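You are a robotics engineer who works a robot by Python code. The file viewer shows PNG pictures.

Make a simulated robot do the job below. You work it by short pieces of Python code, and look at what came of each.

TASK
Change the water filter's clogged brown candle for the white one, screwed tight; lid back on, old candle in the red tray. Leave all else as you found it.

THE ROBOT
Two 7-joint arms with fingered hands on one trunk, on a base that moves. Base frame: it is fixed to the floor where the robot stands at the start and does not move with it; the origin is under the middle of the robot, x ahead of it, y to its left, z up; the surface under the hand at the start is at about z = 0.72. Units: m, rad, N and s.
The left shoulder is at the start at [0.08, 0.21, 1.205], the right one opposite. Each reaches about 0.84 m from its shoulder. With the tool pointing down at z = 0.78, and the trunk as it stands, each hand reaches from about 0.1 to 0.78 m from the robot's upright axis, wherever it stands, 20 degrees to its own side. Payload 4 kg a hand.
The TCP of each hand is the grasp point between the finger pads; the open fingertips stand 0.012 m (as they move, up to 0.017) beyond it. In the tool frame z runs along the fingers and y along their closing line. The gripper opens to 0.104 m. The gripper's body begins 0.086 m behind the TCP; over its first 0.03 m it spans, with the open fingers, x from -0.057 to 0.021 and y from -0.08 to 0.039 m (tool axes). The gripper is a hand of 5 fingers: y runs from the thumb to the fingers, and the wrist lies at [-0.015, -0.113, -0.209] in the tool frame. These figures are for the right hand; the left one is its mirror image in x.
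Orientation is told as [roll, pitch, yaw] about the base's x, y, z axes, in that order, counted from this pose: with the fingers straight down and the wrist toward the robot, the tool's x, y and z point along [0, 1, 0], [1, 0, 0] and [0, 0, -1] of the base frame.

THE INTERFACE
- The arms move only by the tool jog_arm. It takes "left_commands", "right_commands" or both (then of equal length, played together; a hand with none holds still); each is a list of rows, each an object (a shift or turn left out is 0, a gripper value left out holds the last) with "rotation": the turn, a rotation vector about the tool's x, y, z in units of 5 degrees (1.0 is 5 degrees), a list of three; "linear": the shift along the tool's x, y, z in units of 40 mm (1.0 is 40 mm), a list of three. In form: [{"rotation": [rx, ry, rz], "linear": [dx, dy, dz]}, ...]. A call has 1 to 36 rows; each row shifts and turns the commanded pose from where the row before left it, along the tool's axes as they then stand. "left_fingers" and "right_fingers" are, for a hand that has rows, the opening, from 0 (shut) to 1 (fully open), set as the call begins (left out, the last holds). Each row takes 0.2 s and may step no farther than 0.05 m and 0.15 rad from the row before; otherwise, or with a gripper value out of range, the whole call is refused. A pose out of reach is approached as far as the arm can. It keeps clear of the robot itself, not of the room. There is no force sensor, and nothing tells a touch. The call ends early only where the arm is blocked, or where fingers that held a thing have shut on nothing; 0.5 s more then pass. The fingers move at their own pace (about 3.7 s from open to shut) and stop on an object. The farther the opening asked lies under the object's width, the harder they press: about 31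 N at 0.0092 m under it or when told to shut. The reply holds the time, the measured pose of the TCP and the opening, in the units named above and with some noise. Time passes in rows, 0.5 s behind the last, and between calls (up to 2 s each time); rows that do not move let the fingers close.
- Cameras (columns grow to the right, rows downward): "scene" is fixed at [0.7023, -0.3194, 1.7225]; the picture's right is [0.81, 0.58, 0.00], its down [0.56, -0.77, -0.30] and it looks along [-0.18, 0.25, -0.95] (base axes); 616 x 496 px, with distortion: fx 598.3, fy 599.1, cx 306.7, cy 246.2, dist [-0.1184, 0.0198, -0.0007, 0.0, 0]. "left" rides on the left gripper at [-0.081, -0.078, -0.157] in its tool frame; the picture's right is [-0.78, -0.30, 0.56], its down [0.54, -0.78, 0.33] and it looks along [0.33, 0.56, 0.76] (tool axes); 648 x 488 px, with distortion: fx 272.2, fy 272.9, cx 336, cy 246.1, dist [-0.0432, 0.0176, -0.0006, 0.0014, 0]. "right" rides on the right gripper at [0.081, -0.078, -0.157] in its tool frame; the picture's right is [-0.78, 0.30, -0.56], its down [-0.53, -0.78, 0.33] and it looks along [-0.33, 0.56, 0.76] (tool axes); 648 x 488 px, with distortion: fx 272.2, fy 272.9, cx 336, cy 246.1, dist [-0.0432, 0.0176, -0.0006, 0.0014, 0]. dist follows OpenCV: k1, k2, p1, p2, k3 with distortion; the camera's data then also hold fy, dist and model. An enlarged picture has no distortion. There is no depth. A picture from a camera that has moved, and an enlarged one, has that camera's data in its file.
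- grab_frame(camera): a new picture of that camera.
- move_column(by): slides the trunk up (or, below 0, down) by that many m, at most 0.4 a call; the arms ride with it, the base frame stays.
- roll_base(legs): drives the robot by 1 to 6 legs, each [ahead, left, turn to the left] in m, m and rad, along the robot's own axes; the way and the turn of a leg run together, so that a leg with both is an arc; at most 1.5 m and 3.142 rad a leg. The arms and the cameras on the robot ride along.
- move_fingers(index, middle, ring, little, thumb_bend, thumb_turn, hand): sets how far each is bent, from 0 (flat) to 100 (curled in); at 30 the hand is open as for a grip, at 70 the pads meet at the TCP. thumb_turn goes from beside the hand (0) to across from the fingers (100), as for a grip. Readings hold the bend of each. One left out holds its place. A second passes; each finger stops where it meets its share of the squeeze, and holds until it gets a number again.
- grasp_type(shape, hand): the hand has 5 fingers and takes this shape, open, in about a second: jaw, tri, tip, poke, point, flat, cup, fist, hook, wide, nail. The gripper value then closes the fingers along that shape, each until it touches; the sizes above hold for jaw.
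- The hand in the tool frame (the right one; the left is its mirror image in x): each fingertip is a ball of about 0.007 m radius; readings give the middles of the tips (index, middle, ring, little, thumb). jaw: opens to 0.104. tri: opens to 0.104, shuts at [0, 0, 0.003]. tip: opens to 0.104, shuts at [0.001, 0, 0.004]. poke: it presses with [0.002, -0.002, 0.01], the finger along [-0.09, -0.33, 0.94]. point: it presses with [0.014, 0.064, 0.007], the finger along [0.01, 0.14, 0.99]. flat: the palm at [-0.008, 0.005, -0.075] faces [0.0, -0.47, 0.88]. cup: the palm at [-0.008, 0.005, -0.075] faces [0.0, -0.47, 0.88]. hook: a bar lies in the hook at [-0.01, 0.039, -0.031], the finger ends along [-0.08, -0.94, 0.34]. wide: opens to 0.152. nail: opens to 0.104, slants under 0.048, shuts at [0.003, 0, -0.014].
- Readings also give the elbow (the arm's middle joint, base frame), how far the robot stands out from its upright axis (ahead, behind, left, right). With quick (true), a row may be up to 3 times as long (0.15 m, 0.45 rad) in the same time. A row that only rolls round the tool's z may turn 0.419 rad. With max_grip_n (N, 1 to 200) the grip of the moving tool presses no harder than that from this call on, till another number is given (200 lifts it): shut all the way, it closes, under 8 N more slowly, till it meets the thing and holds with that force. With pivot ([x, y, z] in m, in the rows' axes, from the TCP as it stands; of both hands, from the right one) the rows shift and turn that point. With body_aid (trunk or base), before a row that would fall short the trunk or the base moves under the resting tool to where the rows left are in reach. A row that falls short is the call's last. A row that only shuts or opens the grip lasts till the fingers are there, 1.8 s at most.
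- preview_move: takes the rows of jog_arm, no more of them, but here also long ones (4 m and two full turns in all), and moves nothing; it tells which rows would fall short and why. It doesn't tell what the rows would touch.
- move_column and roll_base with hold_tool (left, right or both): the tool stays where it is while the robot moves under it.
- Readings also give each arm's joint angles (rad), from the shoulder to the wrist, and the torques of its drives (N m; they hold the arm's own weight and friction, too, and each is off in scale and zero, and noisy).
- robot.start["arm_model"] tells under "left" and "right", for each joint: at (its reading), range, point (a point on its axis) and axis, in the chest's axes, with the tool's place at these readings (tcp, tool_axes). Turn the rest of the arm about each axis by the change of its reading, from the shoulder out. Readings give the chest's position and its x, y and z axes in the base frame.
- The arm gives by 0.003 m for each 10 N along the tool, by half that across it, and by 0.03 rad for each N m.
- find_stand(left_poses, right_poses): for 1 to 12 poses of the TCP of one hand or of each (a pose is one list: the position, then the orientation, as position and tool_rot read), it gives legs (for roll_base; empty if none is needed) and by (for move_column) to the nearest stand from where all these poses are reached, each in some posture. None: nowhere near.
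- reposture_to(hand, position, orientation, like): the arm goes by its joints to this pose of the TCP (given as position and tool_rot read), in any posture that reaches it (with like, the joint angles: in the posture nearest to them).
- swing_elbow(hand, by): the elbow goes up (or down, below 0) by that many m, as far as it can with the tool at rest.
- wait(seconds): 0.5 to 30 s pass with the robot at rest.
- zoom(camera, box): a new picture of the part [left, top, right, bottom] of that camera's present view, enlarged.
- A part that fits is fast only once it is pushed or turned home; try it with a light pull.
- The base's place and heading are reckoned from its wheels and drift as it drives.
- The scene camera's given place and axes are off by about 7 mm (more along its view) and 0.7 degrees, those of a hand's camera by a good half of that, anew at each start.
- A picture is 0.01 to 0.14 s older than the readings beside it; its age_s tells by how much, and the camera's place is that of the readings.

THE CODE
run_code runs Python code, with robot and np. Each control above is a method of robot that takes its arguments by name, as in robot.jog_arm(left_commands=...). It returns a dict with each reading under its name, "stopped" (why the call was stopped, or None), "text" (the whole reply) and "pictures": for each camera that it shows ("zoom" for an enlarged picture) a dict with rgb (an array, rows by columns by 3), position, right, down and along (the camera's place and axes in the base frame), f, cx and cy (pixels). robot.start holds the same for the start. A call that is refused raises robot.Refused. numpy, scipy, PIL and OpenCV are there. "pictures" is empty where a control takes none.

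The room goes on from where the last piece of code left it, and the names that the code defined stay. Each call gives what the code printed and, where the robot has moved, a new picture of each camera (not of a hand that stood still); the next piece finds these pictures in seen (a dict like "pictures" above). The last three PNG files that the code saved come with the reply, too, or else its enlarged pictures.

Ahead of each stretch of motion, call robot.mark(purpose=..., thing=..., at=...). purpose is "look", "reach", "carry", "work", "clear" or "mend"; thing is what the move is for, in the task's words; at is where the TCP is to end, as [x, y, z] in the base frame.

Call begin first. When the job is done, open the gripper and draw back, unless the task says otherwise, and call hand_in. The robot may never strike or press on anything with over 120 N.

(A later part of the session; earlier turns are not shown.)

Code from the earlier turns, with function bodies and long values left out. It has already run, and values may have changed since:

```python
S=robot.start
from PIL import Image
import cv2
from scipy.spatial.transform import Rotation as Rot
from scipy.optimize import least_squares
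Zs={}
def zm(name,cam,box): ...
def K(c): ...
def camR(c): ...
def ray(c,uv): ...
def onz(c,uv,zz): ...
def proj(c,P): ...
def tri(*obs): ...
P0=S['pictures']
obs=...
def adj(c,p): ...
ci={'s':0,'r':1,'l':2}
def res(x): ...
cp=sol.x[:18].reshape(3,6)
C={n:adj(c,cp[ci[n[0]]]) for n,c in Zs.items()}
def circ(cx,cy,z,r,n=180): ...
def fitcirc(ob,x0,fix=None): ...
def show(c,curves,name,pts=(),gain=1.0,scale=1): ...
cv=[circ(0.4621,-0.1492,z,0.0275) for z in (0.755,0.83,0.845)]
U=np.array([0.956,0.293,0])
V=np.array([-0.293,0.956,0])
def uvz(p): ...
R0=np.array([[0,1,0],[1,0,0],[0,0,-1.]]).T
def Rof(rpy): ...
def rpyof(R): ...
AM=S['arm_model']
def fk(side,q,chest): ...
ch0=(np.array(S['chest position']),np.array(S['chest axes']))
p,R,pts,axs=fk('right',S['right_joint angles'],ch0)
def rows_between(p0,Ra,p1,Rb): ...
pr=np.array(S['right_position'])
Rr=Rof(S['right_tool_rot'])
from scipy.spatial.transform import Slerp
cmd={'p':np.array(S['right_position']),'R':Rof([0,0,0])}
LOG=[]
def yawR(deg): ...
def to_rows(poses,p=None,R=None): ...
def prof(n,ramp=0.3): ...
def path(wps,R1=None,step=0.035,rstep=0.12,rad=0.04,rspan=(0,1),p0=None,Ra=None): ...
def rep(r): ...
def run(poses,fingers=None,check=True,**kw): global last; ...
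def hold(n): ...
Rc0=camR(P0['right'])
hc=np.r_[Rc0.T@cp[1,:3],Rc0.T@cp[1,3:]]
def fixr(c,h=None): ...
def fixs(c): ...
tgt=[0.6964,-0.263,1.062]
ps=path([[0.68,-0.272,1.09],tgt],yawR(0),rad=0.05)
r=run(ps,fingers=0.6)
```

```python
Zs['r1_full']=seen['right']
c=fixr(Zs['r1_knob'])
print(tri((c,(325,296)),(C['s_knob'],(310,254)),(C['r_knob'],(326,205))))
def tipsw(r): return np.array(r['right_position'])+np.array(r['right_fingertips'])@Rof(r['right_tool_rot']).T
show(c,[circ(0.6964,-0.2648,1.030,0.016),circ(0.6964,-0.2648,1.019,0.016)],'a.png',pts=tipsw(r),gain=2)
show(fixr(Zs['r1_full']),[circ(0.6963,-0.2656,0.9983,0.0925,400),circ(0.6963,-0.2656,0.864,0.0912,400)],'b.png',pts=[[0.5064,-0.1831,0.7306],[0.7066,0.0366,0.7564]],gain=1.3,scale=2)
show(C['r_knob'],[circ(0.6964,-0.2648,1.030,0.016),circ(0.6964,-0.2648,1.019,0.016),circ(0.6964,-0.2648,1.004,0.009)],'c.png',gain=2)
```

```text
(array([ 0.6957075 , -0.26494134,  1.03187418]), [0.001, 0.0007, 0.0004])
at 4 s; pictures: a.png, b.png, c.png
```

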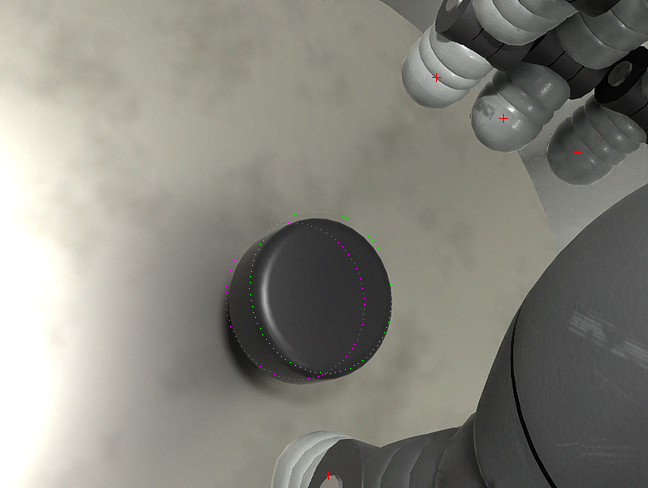

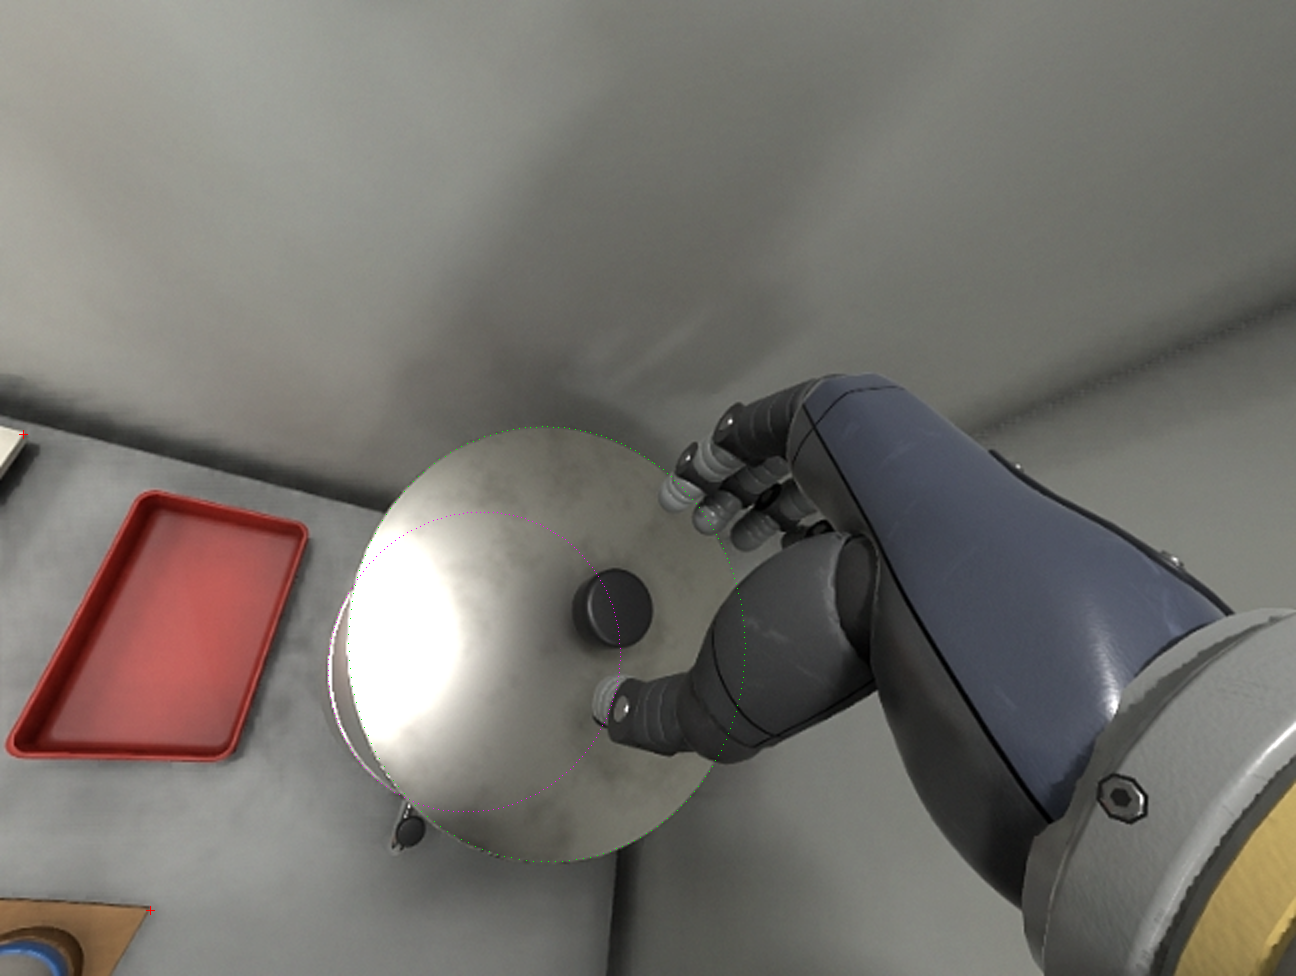

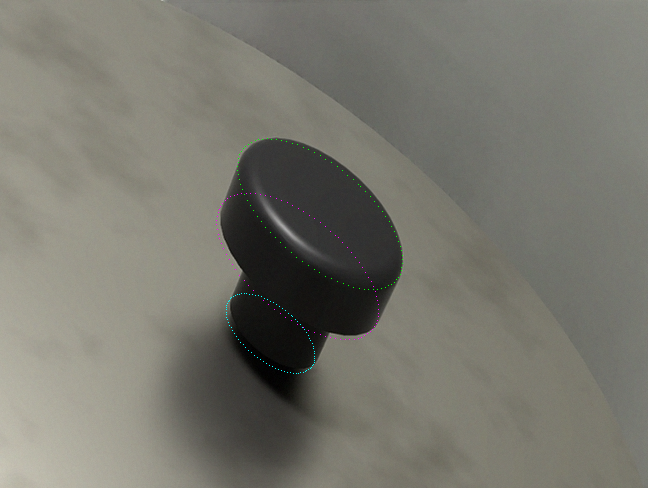

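```python
cmd['p']=cmd['p']+np.array([0.0005,-0.0015,0.0007])
LIDG=np.array([0.696,-0.2632,1.0272])
r=run(path([LIDG],step=0.015),fingers=0.45)
r=run(hold(3),fingers=0.0,max_grip_n=25,check=False)
zm('r2_knob','right',[260,230,420,350])
```

```text
t 5.0 stopped None pos [ 0.6961 -0.2619  1.0273] rot [0.1 0.2 0. ] open 0.0465
  err mm [0.1 1.3 0.1] deg [ 0.06  0.23 -0.  ] elbow [0.3217, -0.3712, 1.1142] chest [0.0023, -0.0016, 1.2054]
  q [0.525, 1.309, -0.901, 1.023, 0.784, -1.333, 0.269] tau [0.08, 17.28, 3.62, 2.99, -0.14, 0.84, -0.11]
  bend [52.0, 52.0, 52.0, 52.0, 52.0, 100.0] tips [[0.0062, 0.0301, 0.0038], [-0.0111, 0.03, 0.0035], [-0.028, 0.0311, 0.0005], [-0.0426, 0.0327, -0.0124], [0.0006, -0.0305, 0.0025]]
t 7.5 stopped None pos [ 0.6959 -0.2586  1.0297] rot [0.3 0.1 0.2] open 0.0172
  err mm [-0.1  4.6  2.5] deg [0.34 0.12 0.17] elbow [0.3207, -0.3651, 1.1169] chest [0.004, -0.0007, 1.2052]
  q [0.522, 1.311, -0.899, 1.023, 0.789, -1.333, 0.267] tau [2.69, 16.02, 3.14, 1.64, -1.01, 0.02, -0.24]
  bend [71.0, 60.0, 65.0, 65.0, 67.0, 100.0] tips [[0.0046, 0.0069, 0.002], [-0.0109, 0.0209, 0.0028], [-0.0288, 0.0146, -0.0003], [-0.043, 0.0156, -0.012], [0.005, -0.0024, -0.0029]]
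at 8 s; pictures: scene, right, 029_zoom.png
```

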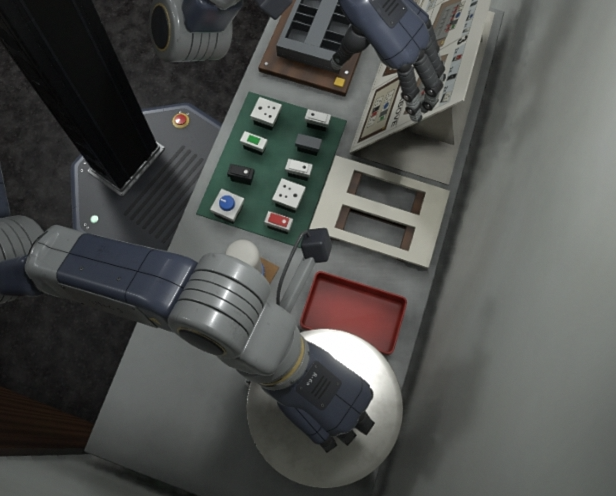

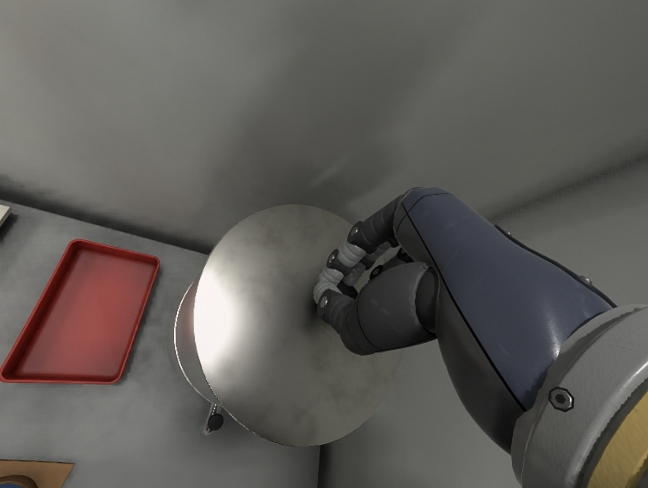

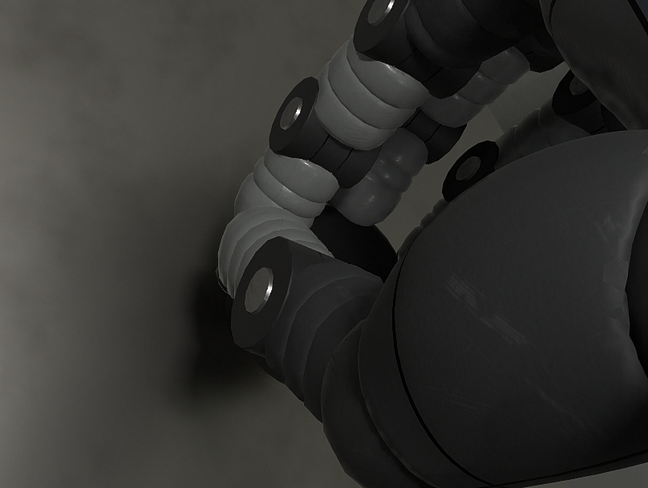

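```python
Zs['r2_full']=seen['right'];Zs['s2_full']=seen['scene']
zm('s_lhand','scene',[320,30,460,135])
zm('l2_filter','left',[440,0,648,290])
def tipsw(r,s='right'): return np.array(r[s+'_position'])+np.array(r[s+'_fingertips'])@Rof(r[s+'_tool_rot']).T
show(fixs(Zs['s_lhand']),[],'a.png',pts=tipsw(r,'left'),gain=1.5,scale=2)
im=show(C['s_full'],[],'b.png',pts=tipsw(S),gain=1.8,scale=8)
Image.fromarray(im[350*8:450*8,0:110*8]).save('b.png')
print(proj(C['s_full'],tipsw(S)),proj(fixs(Zs['s_lhand']),tipsw(r,'left')))
Image.fromarray(np.hstack([Zs['l_filter']['rgb'],Zs['l2_filter']['rgb']])).save('c.png')
print(S['left_position'],[x[0]['left_position'] for x in LOG],[x[0]['robot x, y, heading'] for x in LOG])
```

```text
[[ 76.67088995 394.09899201]
 [ 67.07880928 407.59746742]
 [ 55.21918171 419.55716132]
 [ 36.65049586 430.20698093]
 [ -3.9769516  333.55632386]] [[414.69005128 418.91501144]
 [452.79484536 379.66833933]
 [488.80699913 331.24911583]
 [522.74709533 246.31767072]
 [ 79.6497129  190.22637339]]
[0.5356, 0.0626, 1.1025] [[0.5358, 0.0627, 1.1024], [0.5358, 0.0626, 1.1024], [0.5368, 0.0637, 1.1018]] [[-0.0023, -0.0029, -0.003], [-0.0023, -0.0029, -0.003], [-0.0023, -0.0028, -0.003]]
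at 8 s; pictures: a.png, b.png, c.png
```

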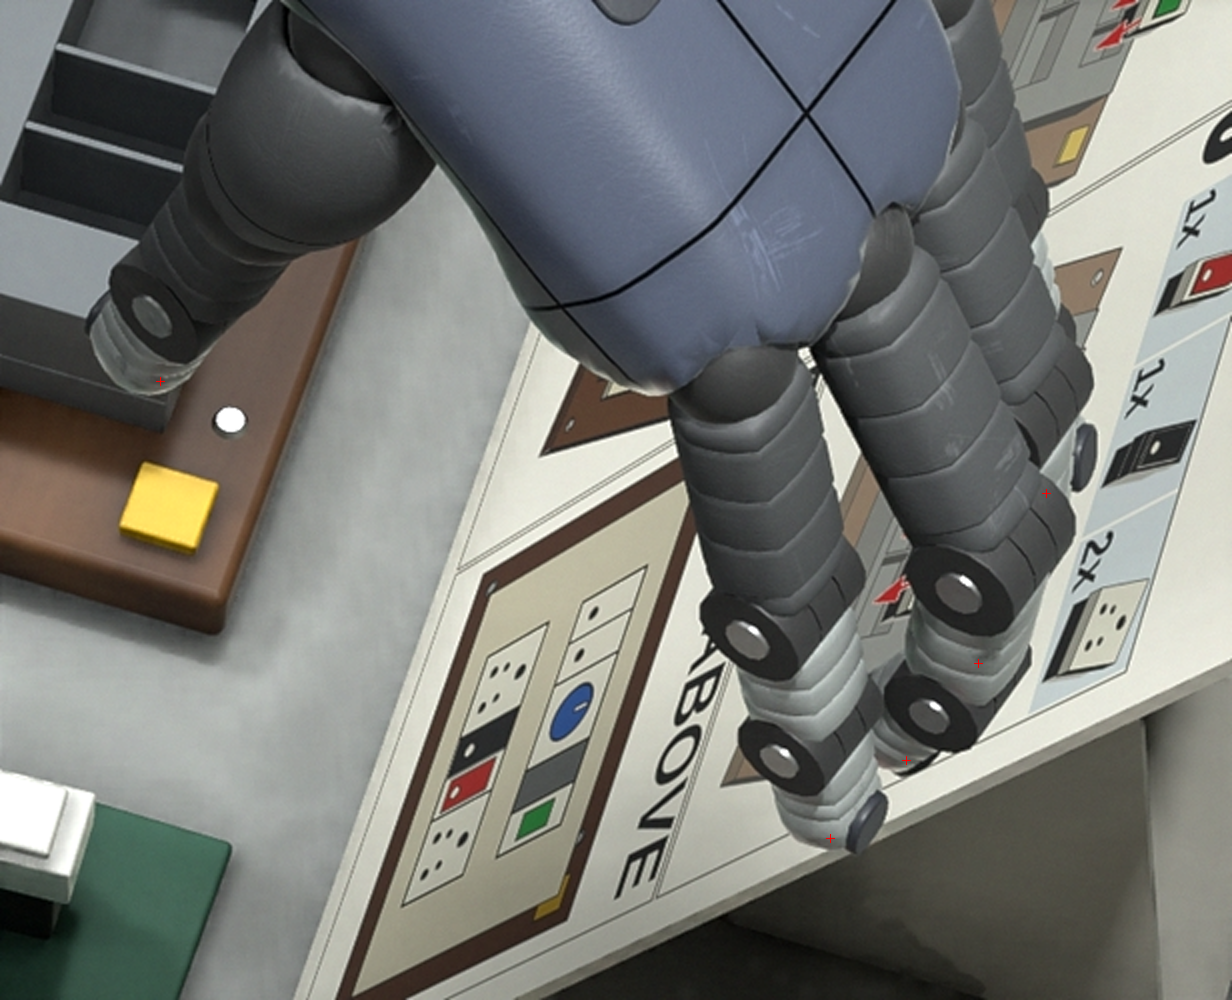

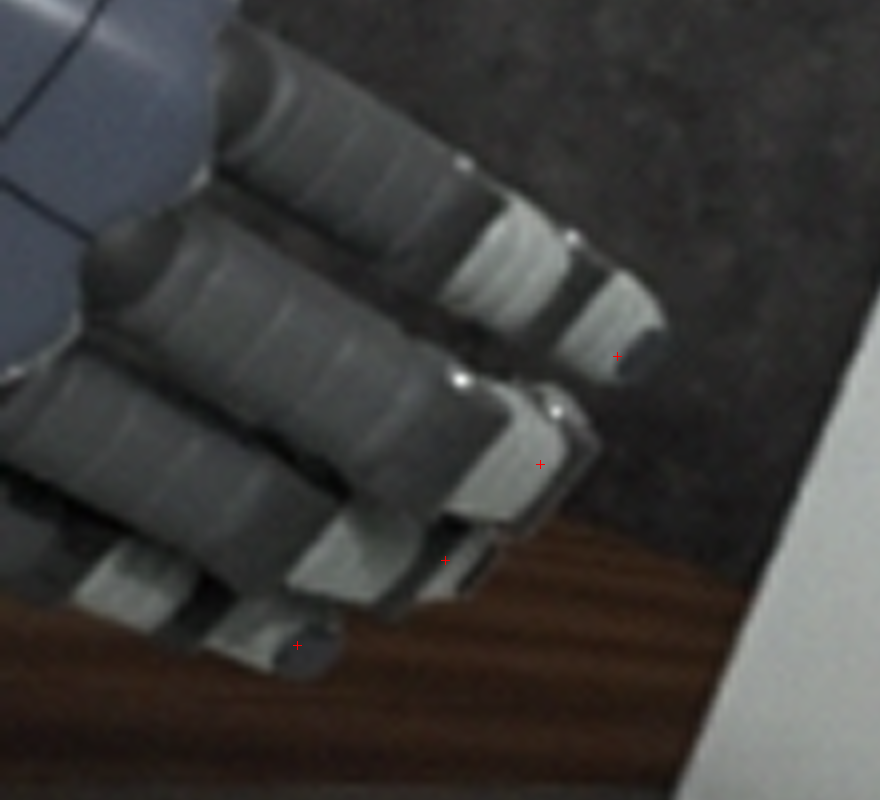

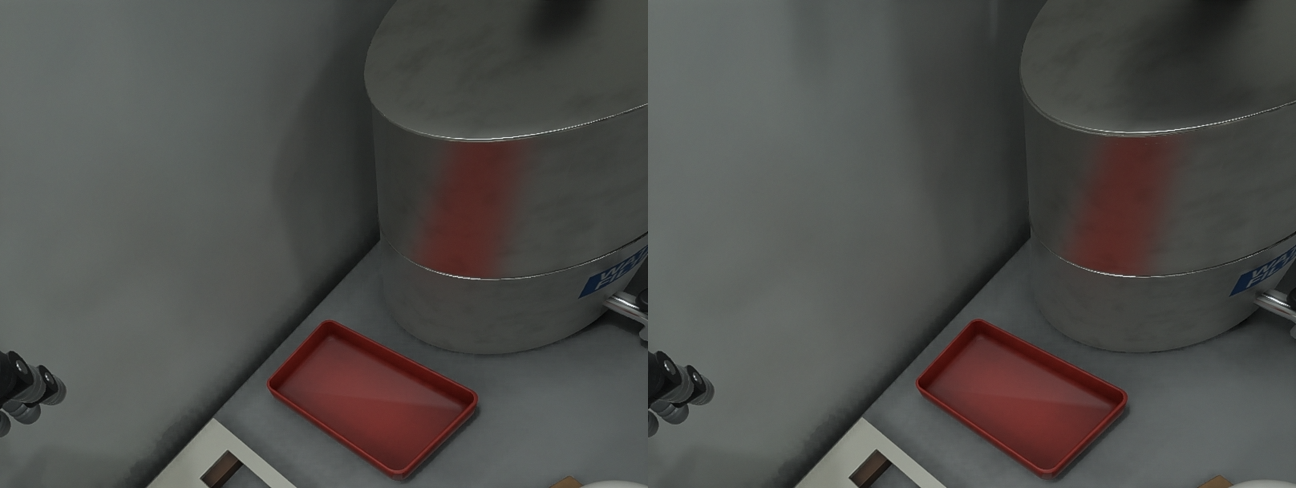

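```python
zm('l2_fing','left',[240,190,440,430])
zm('r2_left','right',[0,180,240,488])
show(C['r_fing'],[],'a.png',pts=tipsw(S),gain=2.5,scale=2)
show(adj(Zs['l2_fing'],cp[2]),[],'b.png',pts=tipsw(r,'left'),gain=1.6,scale=2)
show(fixr(Zs['r2_left']),[circ(0.6963,-0.2656,0.9983,0.0925,400),circ(0.696,-0.2661,0.864,0.0912,400)],'c.png',pts=[[0.5064,-0.1831,0.7306],[0.7066,0.0366,0.7564]],gain=1.3,scale=2)
```

```text
at 8 s; pictures: a.png, b.png, c.png
```

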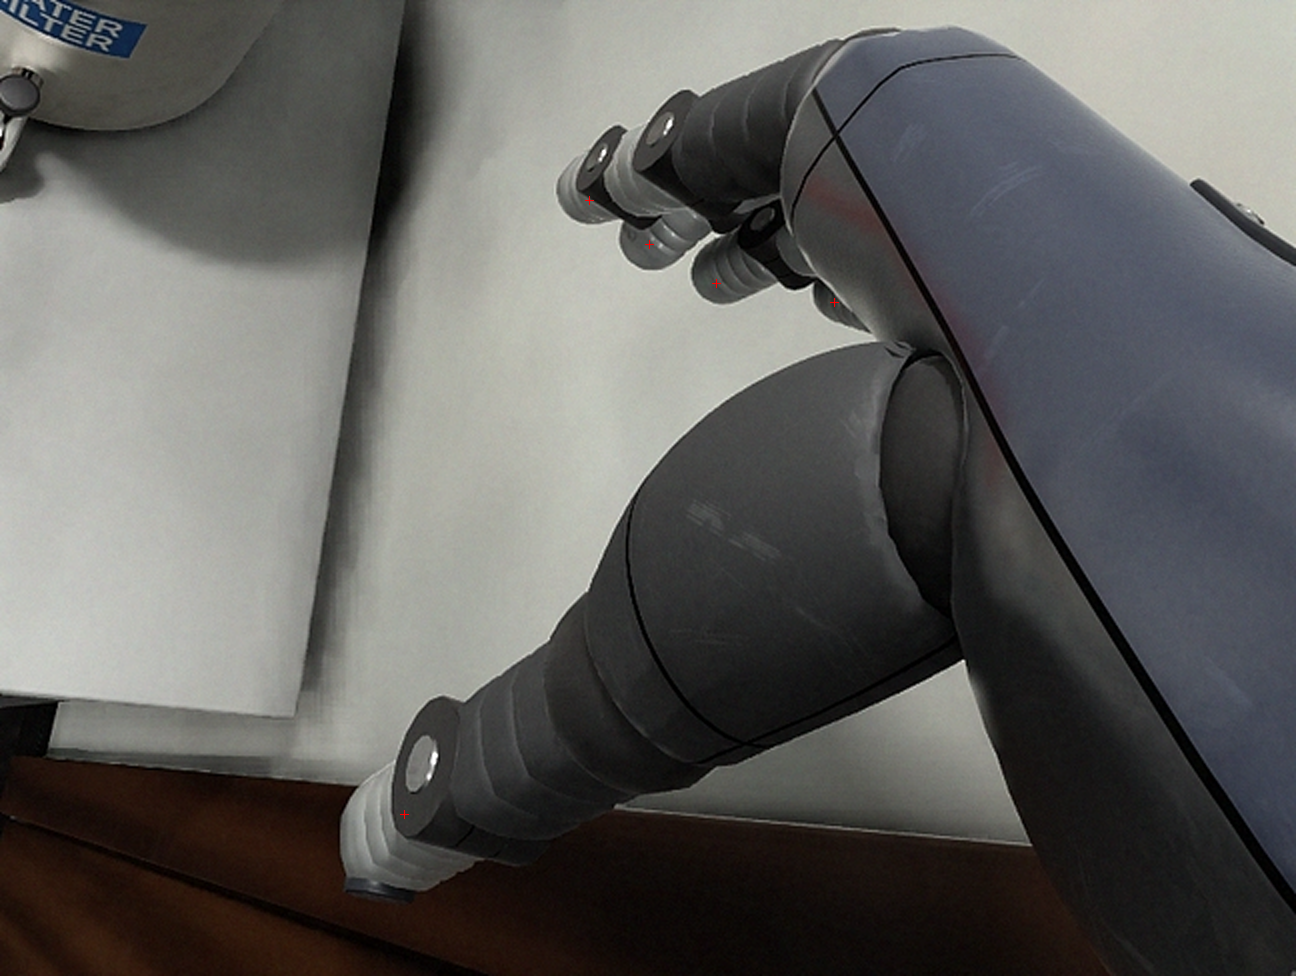

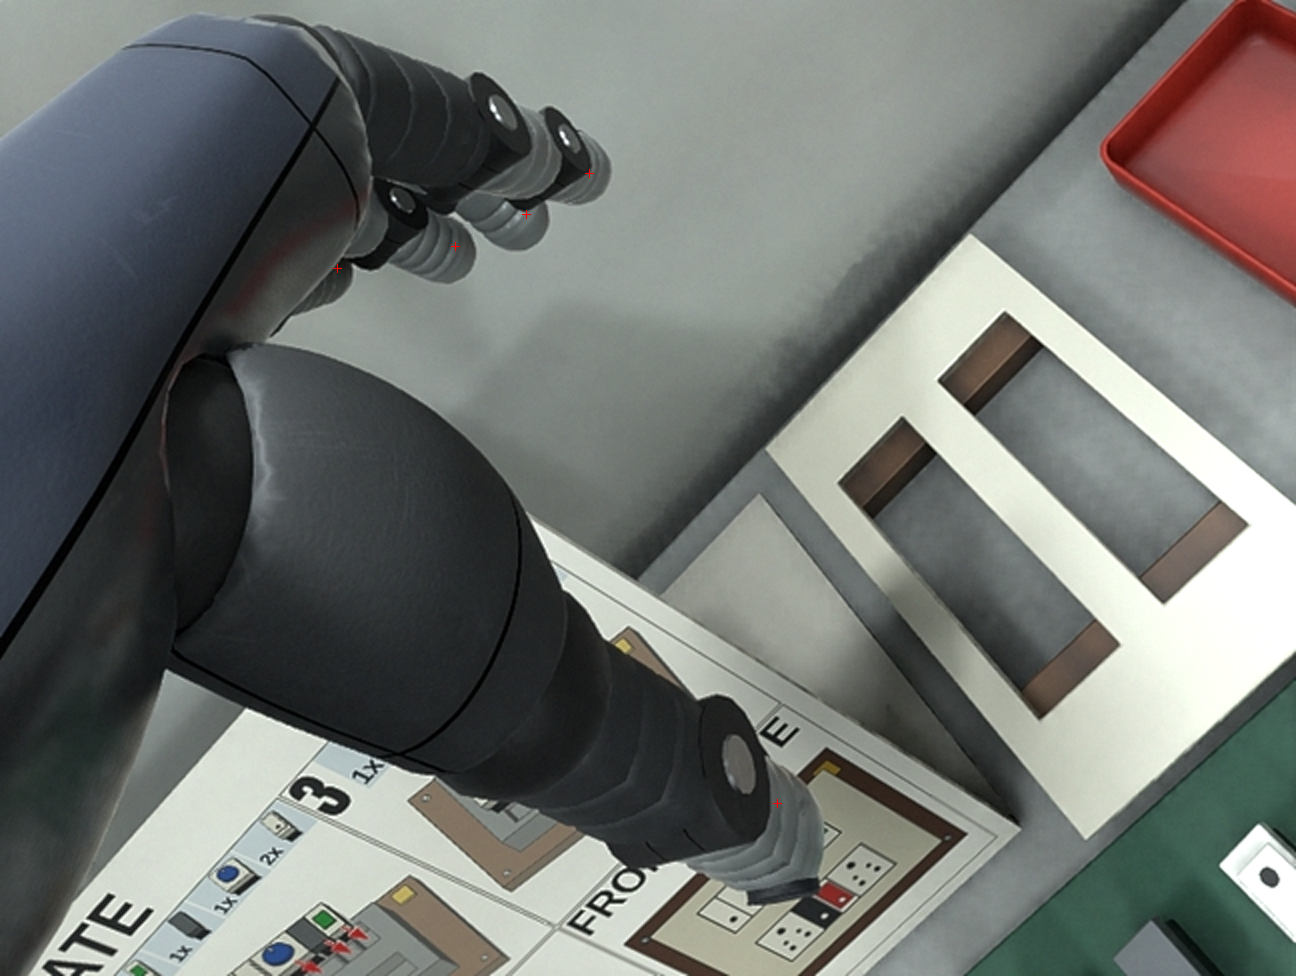

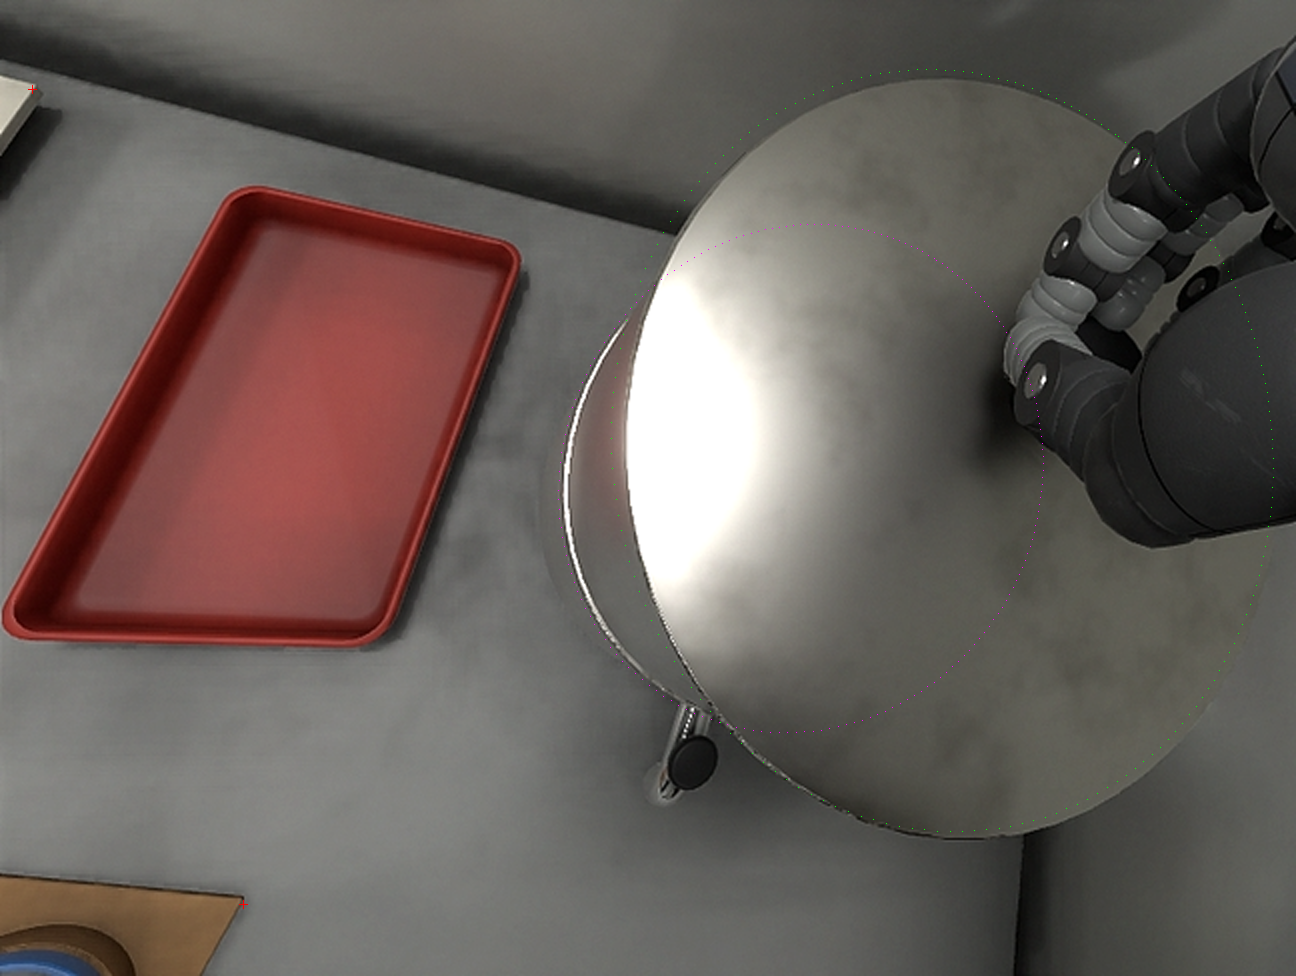

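```python
h2=lambda u,v:((u+.5)/2-.5,(v+.5)/2-.5)
obs['cardB']+= [('r1_full',h2(150,908)),('r2_left',h2(244,898))]
obs['pl1']+= [('r1_full',h2(22,432)),('r2_left',h2(34,85))]
r1=LOG[0][0];r2=LOG[2][0]
fixed=[]
for i,uv,sg in [(0,h2(588,190),2),(1,h2(650,238),2),(2,h2(721,273),2),(4,h2(392,838),4)]: fixed.append(('r_fing',tipsw(S)[i],uv,sg))
for i,uv,sg in [(0,(435,74),3),(1,(504,119),3),(2,(579,153),3)]: fixed.append(('r1_knob',tipsw(r1)[i],uv,sg))
for i,uv,sg in [(0,h2(578,171),2),(1,h2(517,218),2),(2,h2(444,251),2),(4,h2(770,838),4)]: fixed.append(('l2_fing',tipsw(r2,'left')[i],uv,sg))
for i,uv,sg in [(0,h2(826,803),3),(4,h2(141,346),4)]: fixed.append(('s_lhand',tipsw(r2,'left')[i],uv,sg))
for i,uv,sg in [(0,(616/8-.44,328/8-.44),.8),(3,(296/8-.44,636/8-.44),.8)]: fixed.append(('s_full',tipsw(S)[i],uv,sg))
def fixh(c,h): R=camR(c);return adj(c,np.r_[R@h[:3],R@h[3:]])
def bundle():
    global H,XW
    names=list(obs)
    X0=np.array([tri(*[(Zs[n],uv) for n,uv in obs[k]])[0] for k in names])
    used={n for k in obs for n,_ in obs[k]}|{f[0] for f in fixed}
    def res(x):
        cp=x[:18].reshape(3,6);X=x[18:].reshape(-1,3);r=[]
        cs={n:fixh(Zs[n],cp[ci[n[0]]]) for n in used}
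        for k,p in zip(names,X):
            for n,uv in obs[k]: r+=list((proj(cs[n],p)[0]-uv)/1.0)
        r+=list(cp[0,:3]/np.array([.005,.005,.014]))+list(cp[0,3:]/0.008)
        for i in (1,2): r+=list(cp[i,:3]/np.array([.003,.003,.008]))+list(cp[i,3:]/0.005)
        zc=X[[0,1,2,3],2]; r+=list((zc-zc.mean())/0.0003)
        zc=X[6:14,2]; r+=list((zc-zc.mean())/0.0003)
        r+=[(X[4,2]-X[5,2])/0.0003,(X[0,2]-0.002-X[names.index('tc'),2])/0.001,(X[4,2]-X[0,2])/0.001]
        for n,P,uv,sg in fixed: r+=list((proj(cs[n],P)[0]-uv)/sg)
        return np.array(r)
    sol=least_squares(res,np.r_[np.zeros(18),X0.ravel()],x_scale=0.01)
    H=sol.x[:18].reshape(3,6);print(np.round(H,4), sol.cost)
    XW=dict(zip(names,sol.x[18:].reshape(-1,3)))
    for k in ('cardA','cardB','cardC','cardD','pl1','knob','tc'): print(k,np.round(XW[k],4))
    print(np.round(sol.fun,1))
bundle()
def cam(n): return fixh(Zs[n],H[ci[n[0]]])
show(cam('r2_knob'),[circ(*(XW['knob']+[-0.001,-0.005,dz]),0.016) for dz in (-.002,-.013)],'a.png',pts=tipsw(r2),gain=3,scale=2)
print(tipsw(r2))
```

```text
[[ 0.2055  0.308  -0.0096  0.2624 -0.1034 -0.3261]
 [ 0.0014  0.0233  0.0596  0.1018  0.0566  0.0302]
 [ 0.0526 -0.031  -0.018  -0.0621 -0.1748 -0.173 ]] 58695.648246314864
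cardA [ 0.523  -0.223   0.6637]
cardB [ 0.5997 -0.2039  0.6671]
cardC [ 0.5719 -0.1258  0.669 ]
cardD [ 0.4872 -0.15    0.6737]
pl1 [0.7742 0.0308 0.7443]
knob [ 0.8936 -0.2656  0.9523]
tc [ 0.5535 -0.583   0.6338]
[ 13.7 -47.9  45.9  -0.6 -33.5 -31.7  18.9   5.7 -18.4  14.3   5.7 -17.7
  13.5 -35.8  -8.2   4.2  -6.7   2.2  21.3  38.8 -23.3   9.8  -2.8   3.1
 -19.2  11.4   2.7 -21.6  24.1  44.    1.5  31.7 -34.6  69.2  44.  -41.8
 -23.6  -5.1 -29.  -20.1 -43.2 -38.4  -2.5 -22.1   3.8 -20.   10.3   9.
   5.7   9.6   4.4  13.5   1.   18.7 -15.7  43.7  24.2 -33.1 -49.6 -18.3
  -2.4 -14.6   1.8 -14.6   6.4   6.9   3.7   7.9   3.3  10.8   0.2  13.7
   2.3  -0.2   1.5   0.2   7.5  -1.2   5.3   0.7  10.5  -2.2   7.5   0.9
  12.2  -3.9   8.7   0.8  20.9   0.2   9.8   1.9  20.6 -17.9  40.2  37.7
 -33.5 -55.   14.6 -31.4  41.1  61.6  -0.7  32.8 -12.9 -40.8   0.5   7.8
   7.4  20.4  11.3   6.   17.5 -10.3  -2.2 -12.4 -35.  -34.6 -15.7  -4.1
   2.   17.7  -1.9  -8.9   3.7   5.8  -0.   -6.1   2.9   4.5 -10.1  27.8
  31.8 -11.1 -12.7  -5.9  -8.9  -0.8  -4.9 -15.8  32.  -17.6 -12.8  -8.9
  -7.9   0.5  -4.2  -8.2  10.1  -5.8   4.   -2.7  -0.3 -30.3  -6.6 -21.5
 -85.3  17.3 -59.  -52.4 142.4 -59.6 100. ]
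[[ 0.70278217 -0.25396742  1.02771384]
 [ 0.71682678 -0.26942027  1.02679286]
 [ 0.71058656 -0.28735735  1.029798  ]
 [ 0.7116526  -0.30162416  1.04141056]
 [ 0.69349093 -0.25362469  1.03263474]]
at 8 s; pictures: a.png
```

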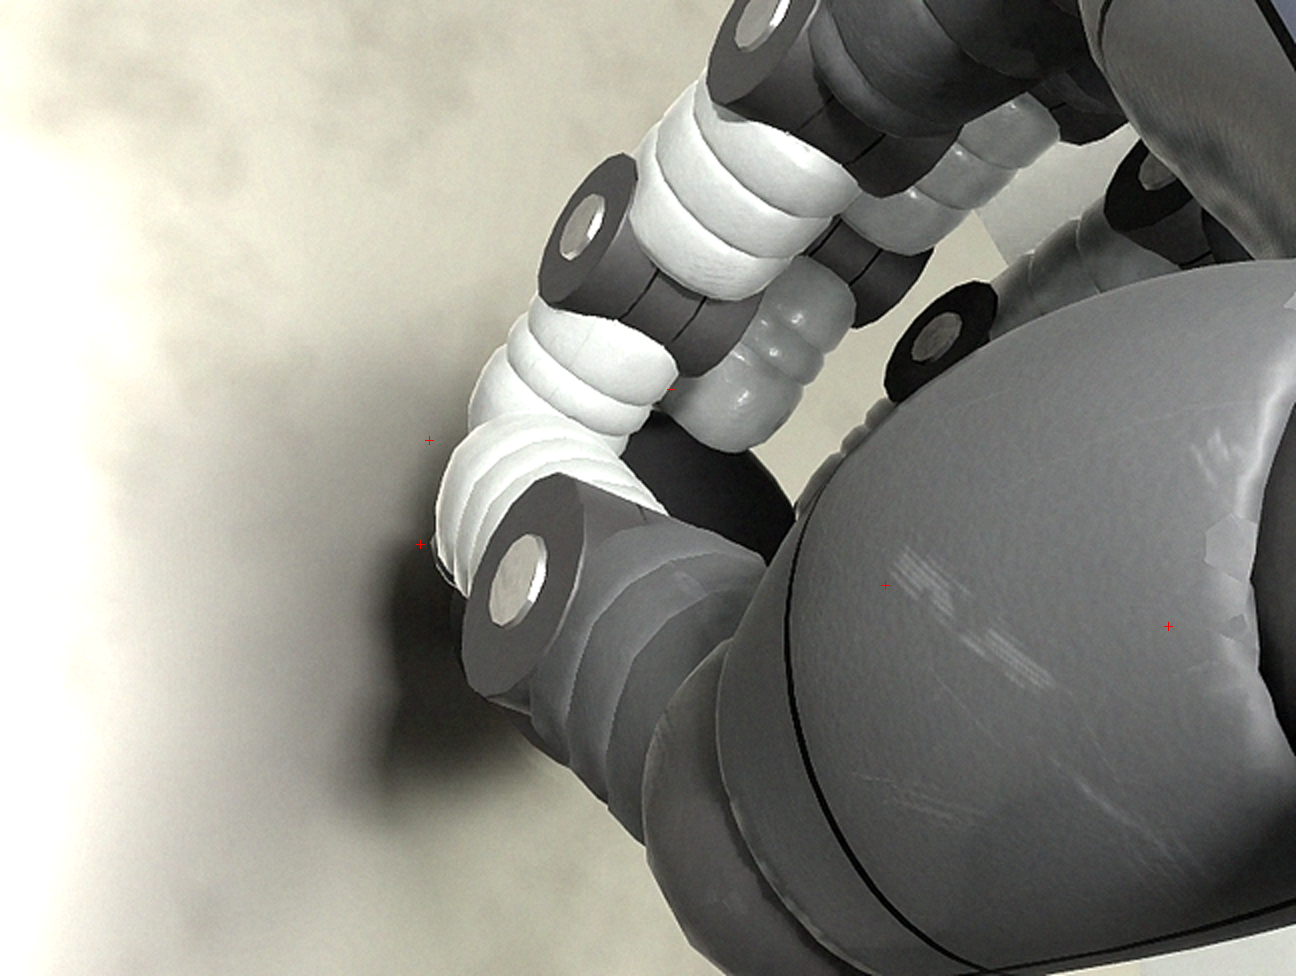

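```python
fixed=[(n,P,(uv[0],uv[1]+350) if n=='s_full' else uv,sg) for n,P,uv,sg in fixed]
bundle()
show(cam('r2_knob'),[circ(*(XW['knob']+[-0.001,-0.005,dz]),0.016) for dz in (-.002,-.013)],'a.png',pts=tipsw(r2),gain=3,scale=2)
C={n:cam(n) for n in Zs}
print('lid',fitcirc([(C['s_lid'],[(300,66),(104,265),(493,265),(300,468),(160,125),(436,410)]),(C['r_filter'],[(183,65),(215,146),(262,193),(330,238),(390,251)]),(C['l_filter'],[(364,75),(400,127),(480,140),(560,130),(640,105)])],[0.696,-0.265,1.0,0.095]))
print('seam',fitcirc([(C['r_filter'],[(165,240),(185,287),(230,326),(280,348),(320,352)]),(C['l_filter'],[(410,261),(450,275),(500,279),(560,271),(620,249)])],[0.696,-0.265,.85,0.095]))
print('blue',fitcirc([(C['s_candle'],[(164,290),(200,335),(245,346),(300,324),(329,265)]),(C['r_candle'],[(100,288),(140,320),(190,328),(240,313),(272,270)]),(C['l_candle'],[(390,148),(354,210),(390,277),(460,322),(540,334)])],[0.46,-0.15,.75,0.03]))
print(tri((C['r1_knob'],(325,296)),(C['s_knob'],(310,254)),(C['r_knob'],(326,205))))
```

```text
[[-0.005  -0.0011  0.0008  0.0097  0.0114 -0.0004]
 [ 0.002   0.0009  0.004  -0.0045  0.004  -0.0068]
 [ 0.001  -0.0012  0.0094  0.0036  0.0015 -0.0006]] 21.858873627583687
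cardA [ 0.431  -0.195   0.7231]
cardB [ 0.5095 -0.185   0.7231]
cardC [ 0.4993 -0.1063  0.7231]
cardD [ 0.4208 -0.1167  0.7231]
pl1 [0.7112 0.036  0.7485]
knob [ 0.6987 -0.2677  1.0271]
tc [ 0.4255 -0.5408  0.721 ]
[ 0.3  0.4 -0.4  0.4  0.1  0.4 -0.  -0.5  0.1  0.6  0.5 -0.5 -0.2  0.1
  0.4 -0.3  0.4 -0.2 -0.5  0.5 -0.  -0.5 -1.   0.3 -0.1 -0.4 -0.6 -0.2
 -0.1 -0.2  0.  -0.1  0.6 -1.6  0.6  0.1  0.6  0.4  1.1 -0.1 -0.1  0.2
  0.4 -0.4  0.5 -0.3 -0.4 -0.2 -0.2 -0.4 -0.  -0.4  0.3 -0.5 -0.3  0.1
 -0.4  0.5  0.4 -0.2 -0.   0.  -0.1  0.   0.1  0.6 -0.3  0.6 -0.3  0.3
 -0.7  0.1  0.3  0.   0.2  0.1  0.5 -0.   0.3  0.1  0.2 -0.   0.1  0.
 -0.2  0.1 -0.2 -0.   0.1  0.   0.   0.  -0.1  0.2 -0.3 -0.2 -0.  -0.5
  0.3 -0.1 -1.  -0.2  0.1  1.2  1.4 -0.1  0.7  0.3  0.5 -0.9  0.8 -1.4
  0.3 -0.4  1.2  0.7  0.3 -0.1  0.   0.1 -0.1  0.   0.1 -0.1 -0.1 -0.1
  0.   0.   0.1  0.   0.   0.1 -0.3  0.3  1.1  0.2  0.6 -0.3  1.8  0.4
 -0.9 -0.1 -0.3  0.  -1.   0.4 -0.6  0.4  1.1 -0.5 -0.2 -0.4 -0.1  0.3
 -0.8 -0.2  0.4  1.4  0.2 -0.4  0.9 -0.4 -1.9]
lid (array([ 0.6992, -0.2679,  0.9932,  0.093 ]), array([-0.1,  0.5, -0.6, -0.3, -0.2, -1.1,  0.2,  0.9, -0.5,  2.2,  0.9,
        1.5,  1.8, -0.2, -1.2, -3.3]))
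seam (array([ 0.7005, -0.2685,  0.8569,  0.0917]), array([-0.3,  1.1, -0.5, -0.3,  0.2,  0.1, -0.3, -0.2,  0.3, -0.3]))
blue (array([ 0.4649, -0.1508,  0.7446,  0.0289]), array([-1.1,  0.3,  0.7,  0.1, -0.4,  1.5,  1.7,  1.7, -1.2, -1.4,  1. ,
        0.4, -1.8,  0.4, -1.2]))
(array([ 0.69827317, -0.26771881,  1.02701974]), [0.0006, 0.0004, 0.0003])
at 8 s; pictures: a.png
```

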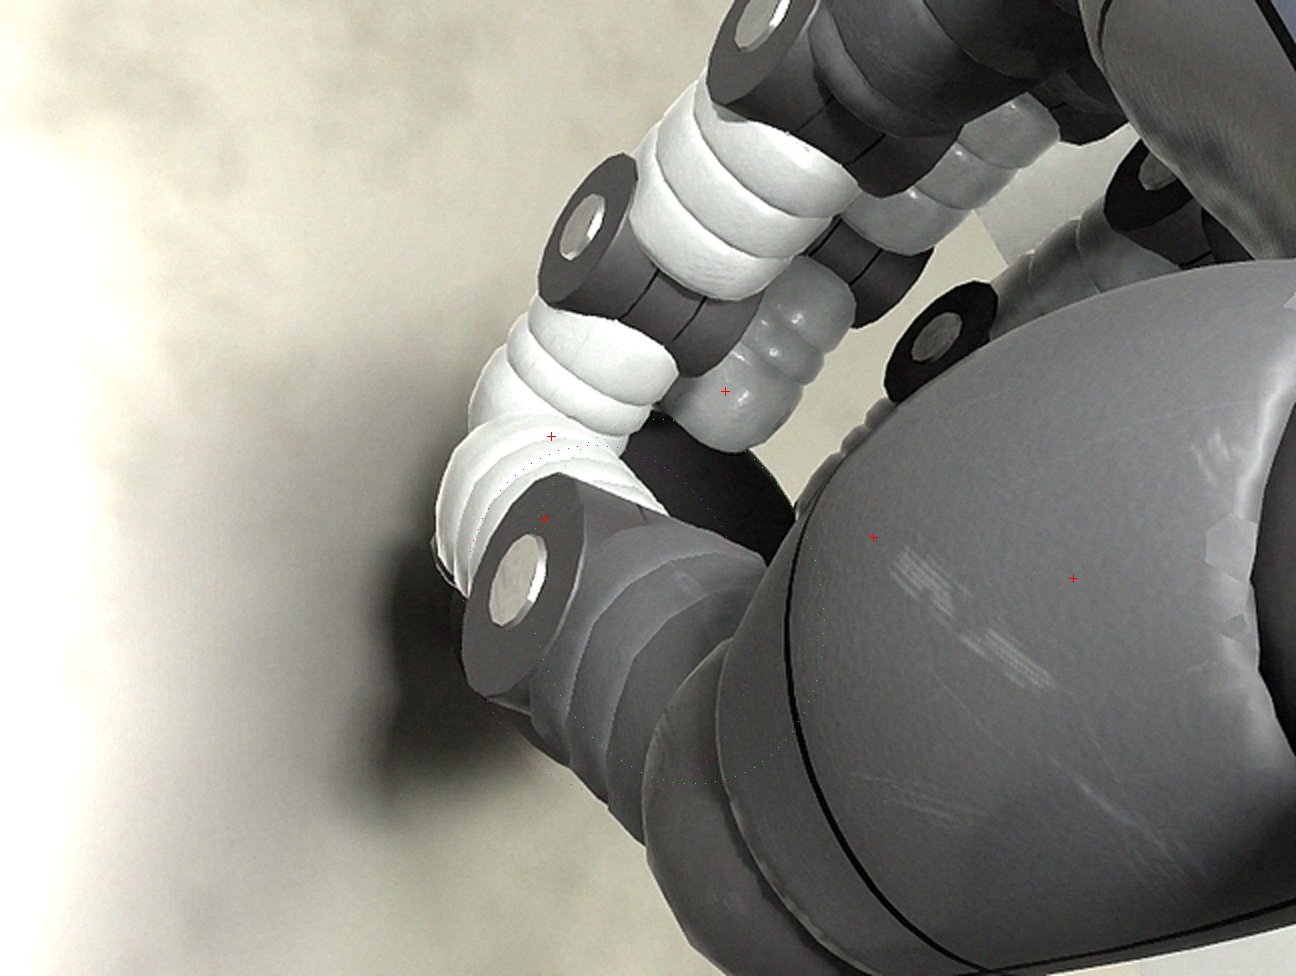

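```python
cmd['p']=cmd['p']+np.array([0.0,0.0005,0.0])
LIDG=np.array([0.6985,-0.2675,1.0215])
robot.mark(purpose='mend',thing="the lid's knob",at=LIDG.tolist())
r=run(hold(1)+path([LIDG],step=0.004),fingers=0.48,check=False)
r3=r
zm('r3_knob','right',[260,230,420,350]);zm('s3_lid','scene',[220,300,440,496])
show(cam('r3_knob'),[circ(*(XW['knob']+[0,0,dz]),0.016,400) for dz in (-.002,-.013)],'a.png',pts=tipsw(r),gain=2.5,scale=2)
show(cam('s3_lid'),[circ(0.6992,-0.2679,0.9932,0.093,600)],'b.png',gain=1.2)
```

```text
t 9.1 stopped None pos [ 0.6967 -0.2667  1.0202] rot [0.2 0.2 0.1] open 0.0504
  err mm [-1.8  0.8 -1.3] deg [0.23 0.17 0.06] elbow [0.318, -0.3672, 1.114] chest [0.0039, -0.0012, 1.2049]
  q [0.527, 1.3, -0.901, 1.007, 0.784, -1.318, 0.255] tau [0.27, 16.49, 3.77, 3.24, -0.25, 0.97, -0.15]
  bend [51.0, 51.0, 51.0, 51.0, 50.0, 100.0] tips [[0.0052, 0.0312, 0.004], [-0.0114, 0.0315, 0.004], [-0.0281, 0.0322, 0.0006], [-0.0424, 0.0353, -0.012], [-0.0003, -0.0325, 0.0028]]
at 9 s; pictures: scene, right, a.png, b.png
```

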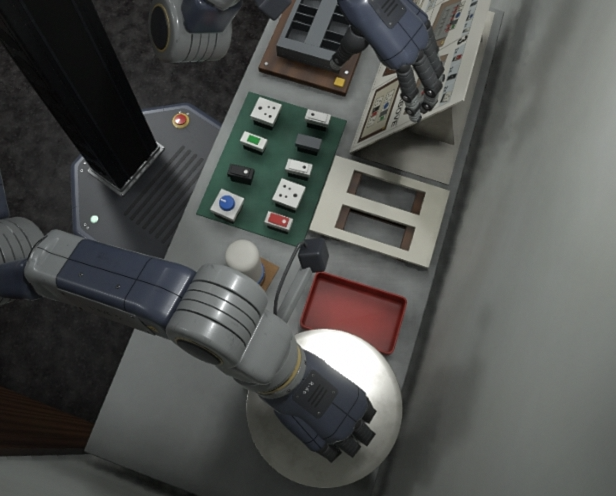

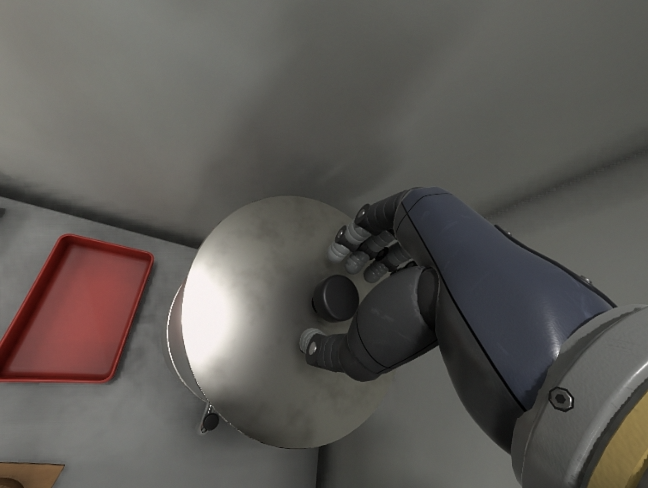

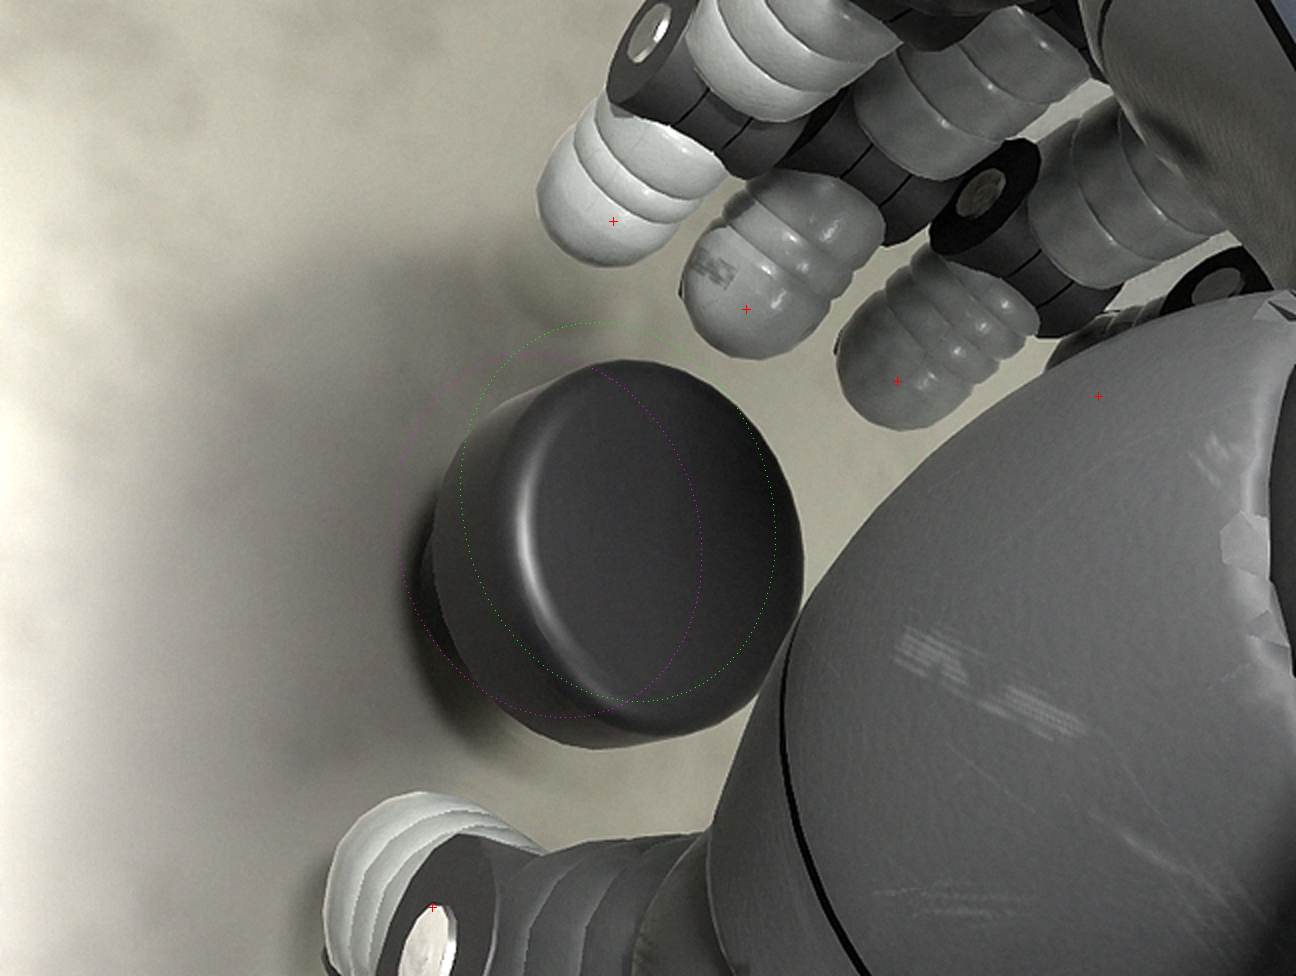

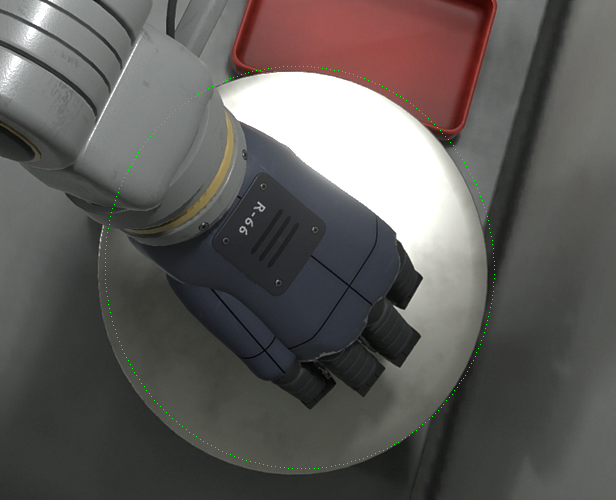

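```python
print(onz(cam('r3_knob'),h2(662,545),1.027))
LIDG=cmd['p']+np.array([0.001,-0.0042,0.0005])
robot.mark(purpose='reach',thing="the lid's knob",at=LIDG.tolist())
r=run([(LIDG,cmd['R'])],fingers=0.42,check=False)
r=run(hold(1),fingers=0.0,max_grip_n=18,check=False)
zm('r4_knob','right',[260,230,420,350])
show(cam('r4_knob'),[],'a.png',pts=tipsw(r),gain=2.5,scale=1)
```

```text
[ 0.6964989  -0.27119272  1.027     ]
t 9.8 stopped None pos [ 0.6974 -0.2711  1.0215] rot [0.1 0.2 0.1] open 0.0415
  err mm [-2.1  0.6 -0.5] deg [0.11 0.17 0.06] elbow [0.3201, -0.3704, 1.114] chest [0.0039, -0.0012, 1.2049]
  q [0.531, 1.304, -0.895, 1.0, 0.787, -1.314, 0.243] tau [0.0, 17.28, 3.78, 3.19, -0.14, 0.93, -0.08]
  bend [56.0, 54.0, 53.0, 53.0, 56.0, 100.0] tips [[0.0058, 0.0252, 0.0038], [-0.0115, 0.0289, 0.003], [-0.0283, 0.03, -0.0002], [-0.0423, 0.0319, -0.0118], [0.0012, -0.0231, 0.0023]]
t 11.7 stopped None pos [ 0.6975 -0.271   1.0219] rot [ 0.1  0.1 -0.1] open 0.0206
  err mm [-2.   0.7 -0.1] deg [ 0.11  0.06 -0.06] elbow [0.3201, -0.3704, 1.114] chest [0.0038, -0.0011, 1.2049]
  q [0.531, 1.304, -0.895, 1.0, 0.785, -1.314, 0.244] tau [-0.03, 16.51, 3.3, 3.04, -0.14, 0.67, -0.11]
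  bend [62.0, 63.0, 68.0, 68.0, 58.0, 100.0] tips [[0.0053, 0.0174, 0.0055], [-0.011, 0.0157, 0.0041], [-0.028, 0.0115, 0.0], [-0.0421, 0.0122, -0.0123], [-0.0006, -0.022, 0.003]]
at 12 s; pictures: scene, right, a.png
```

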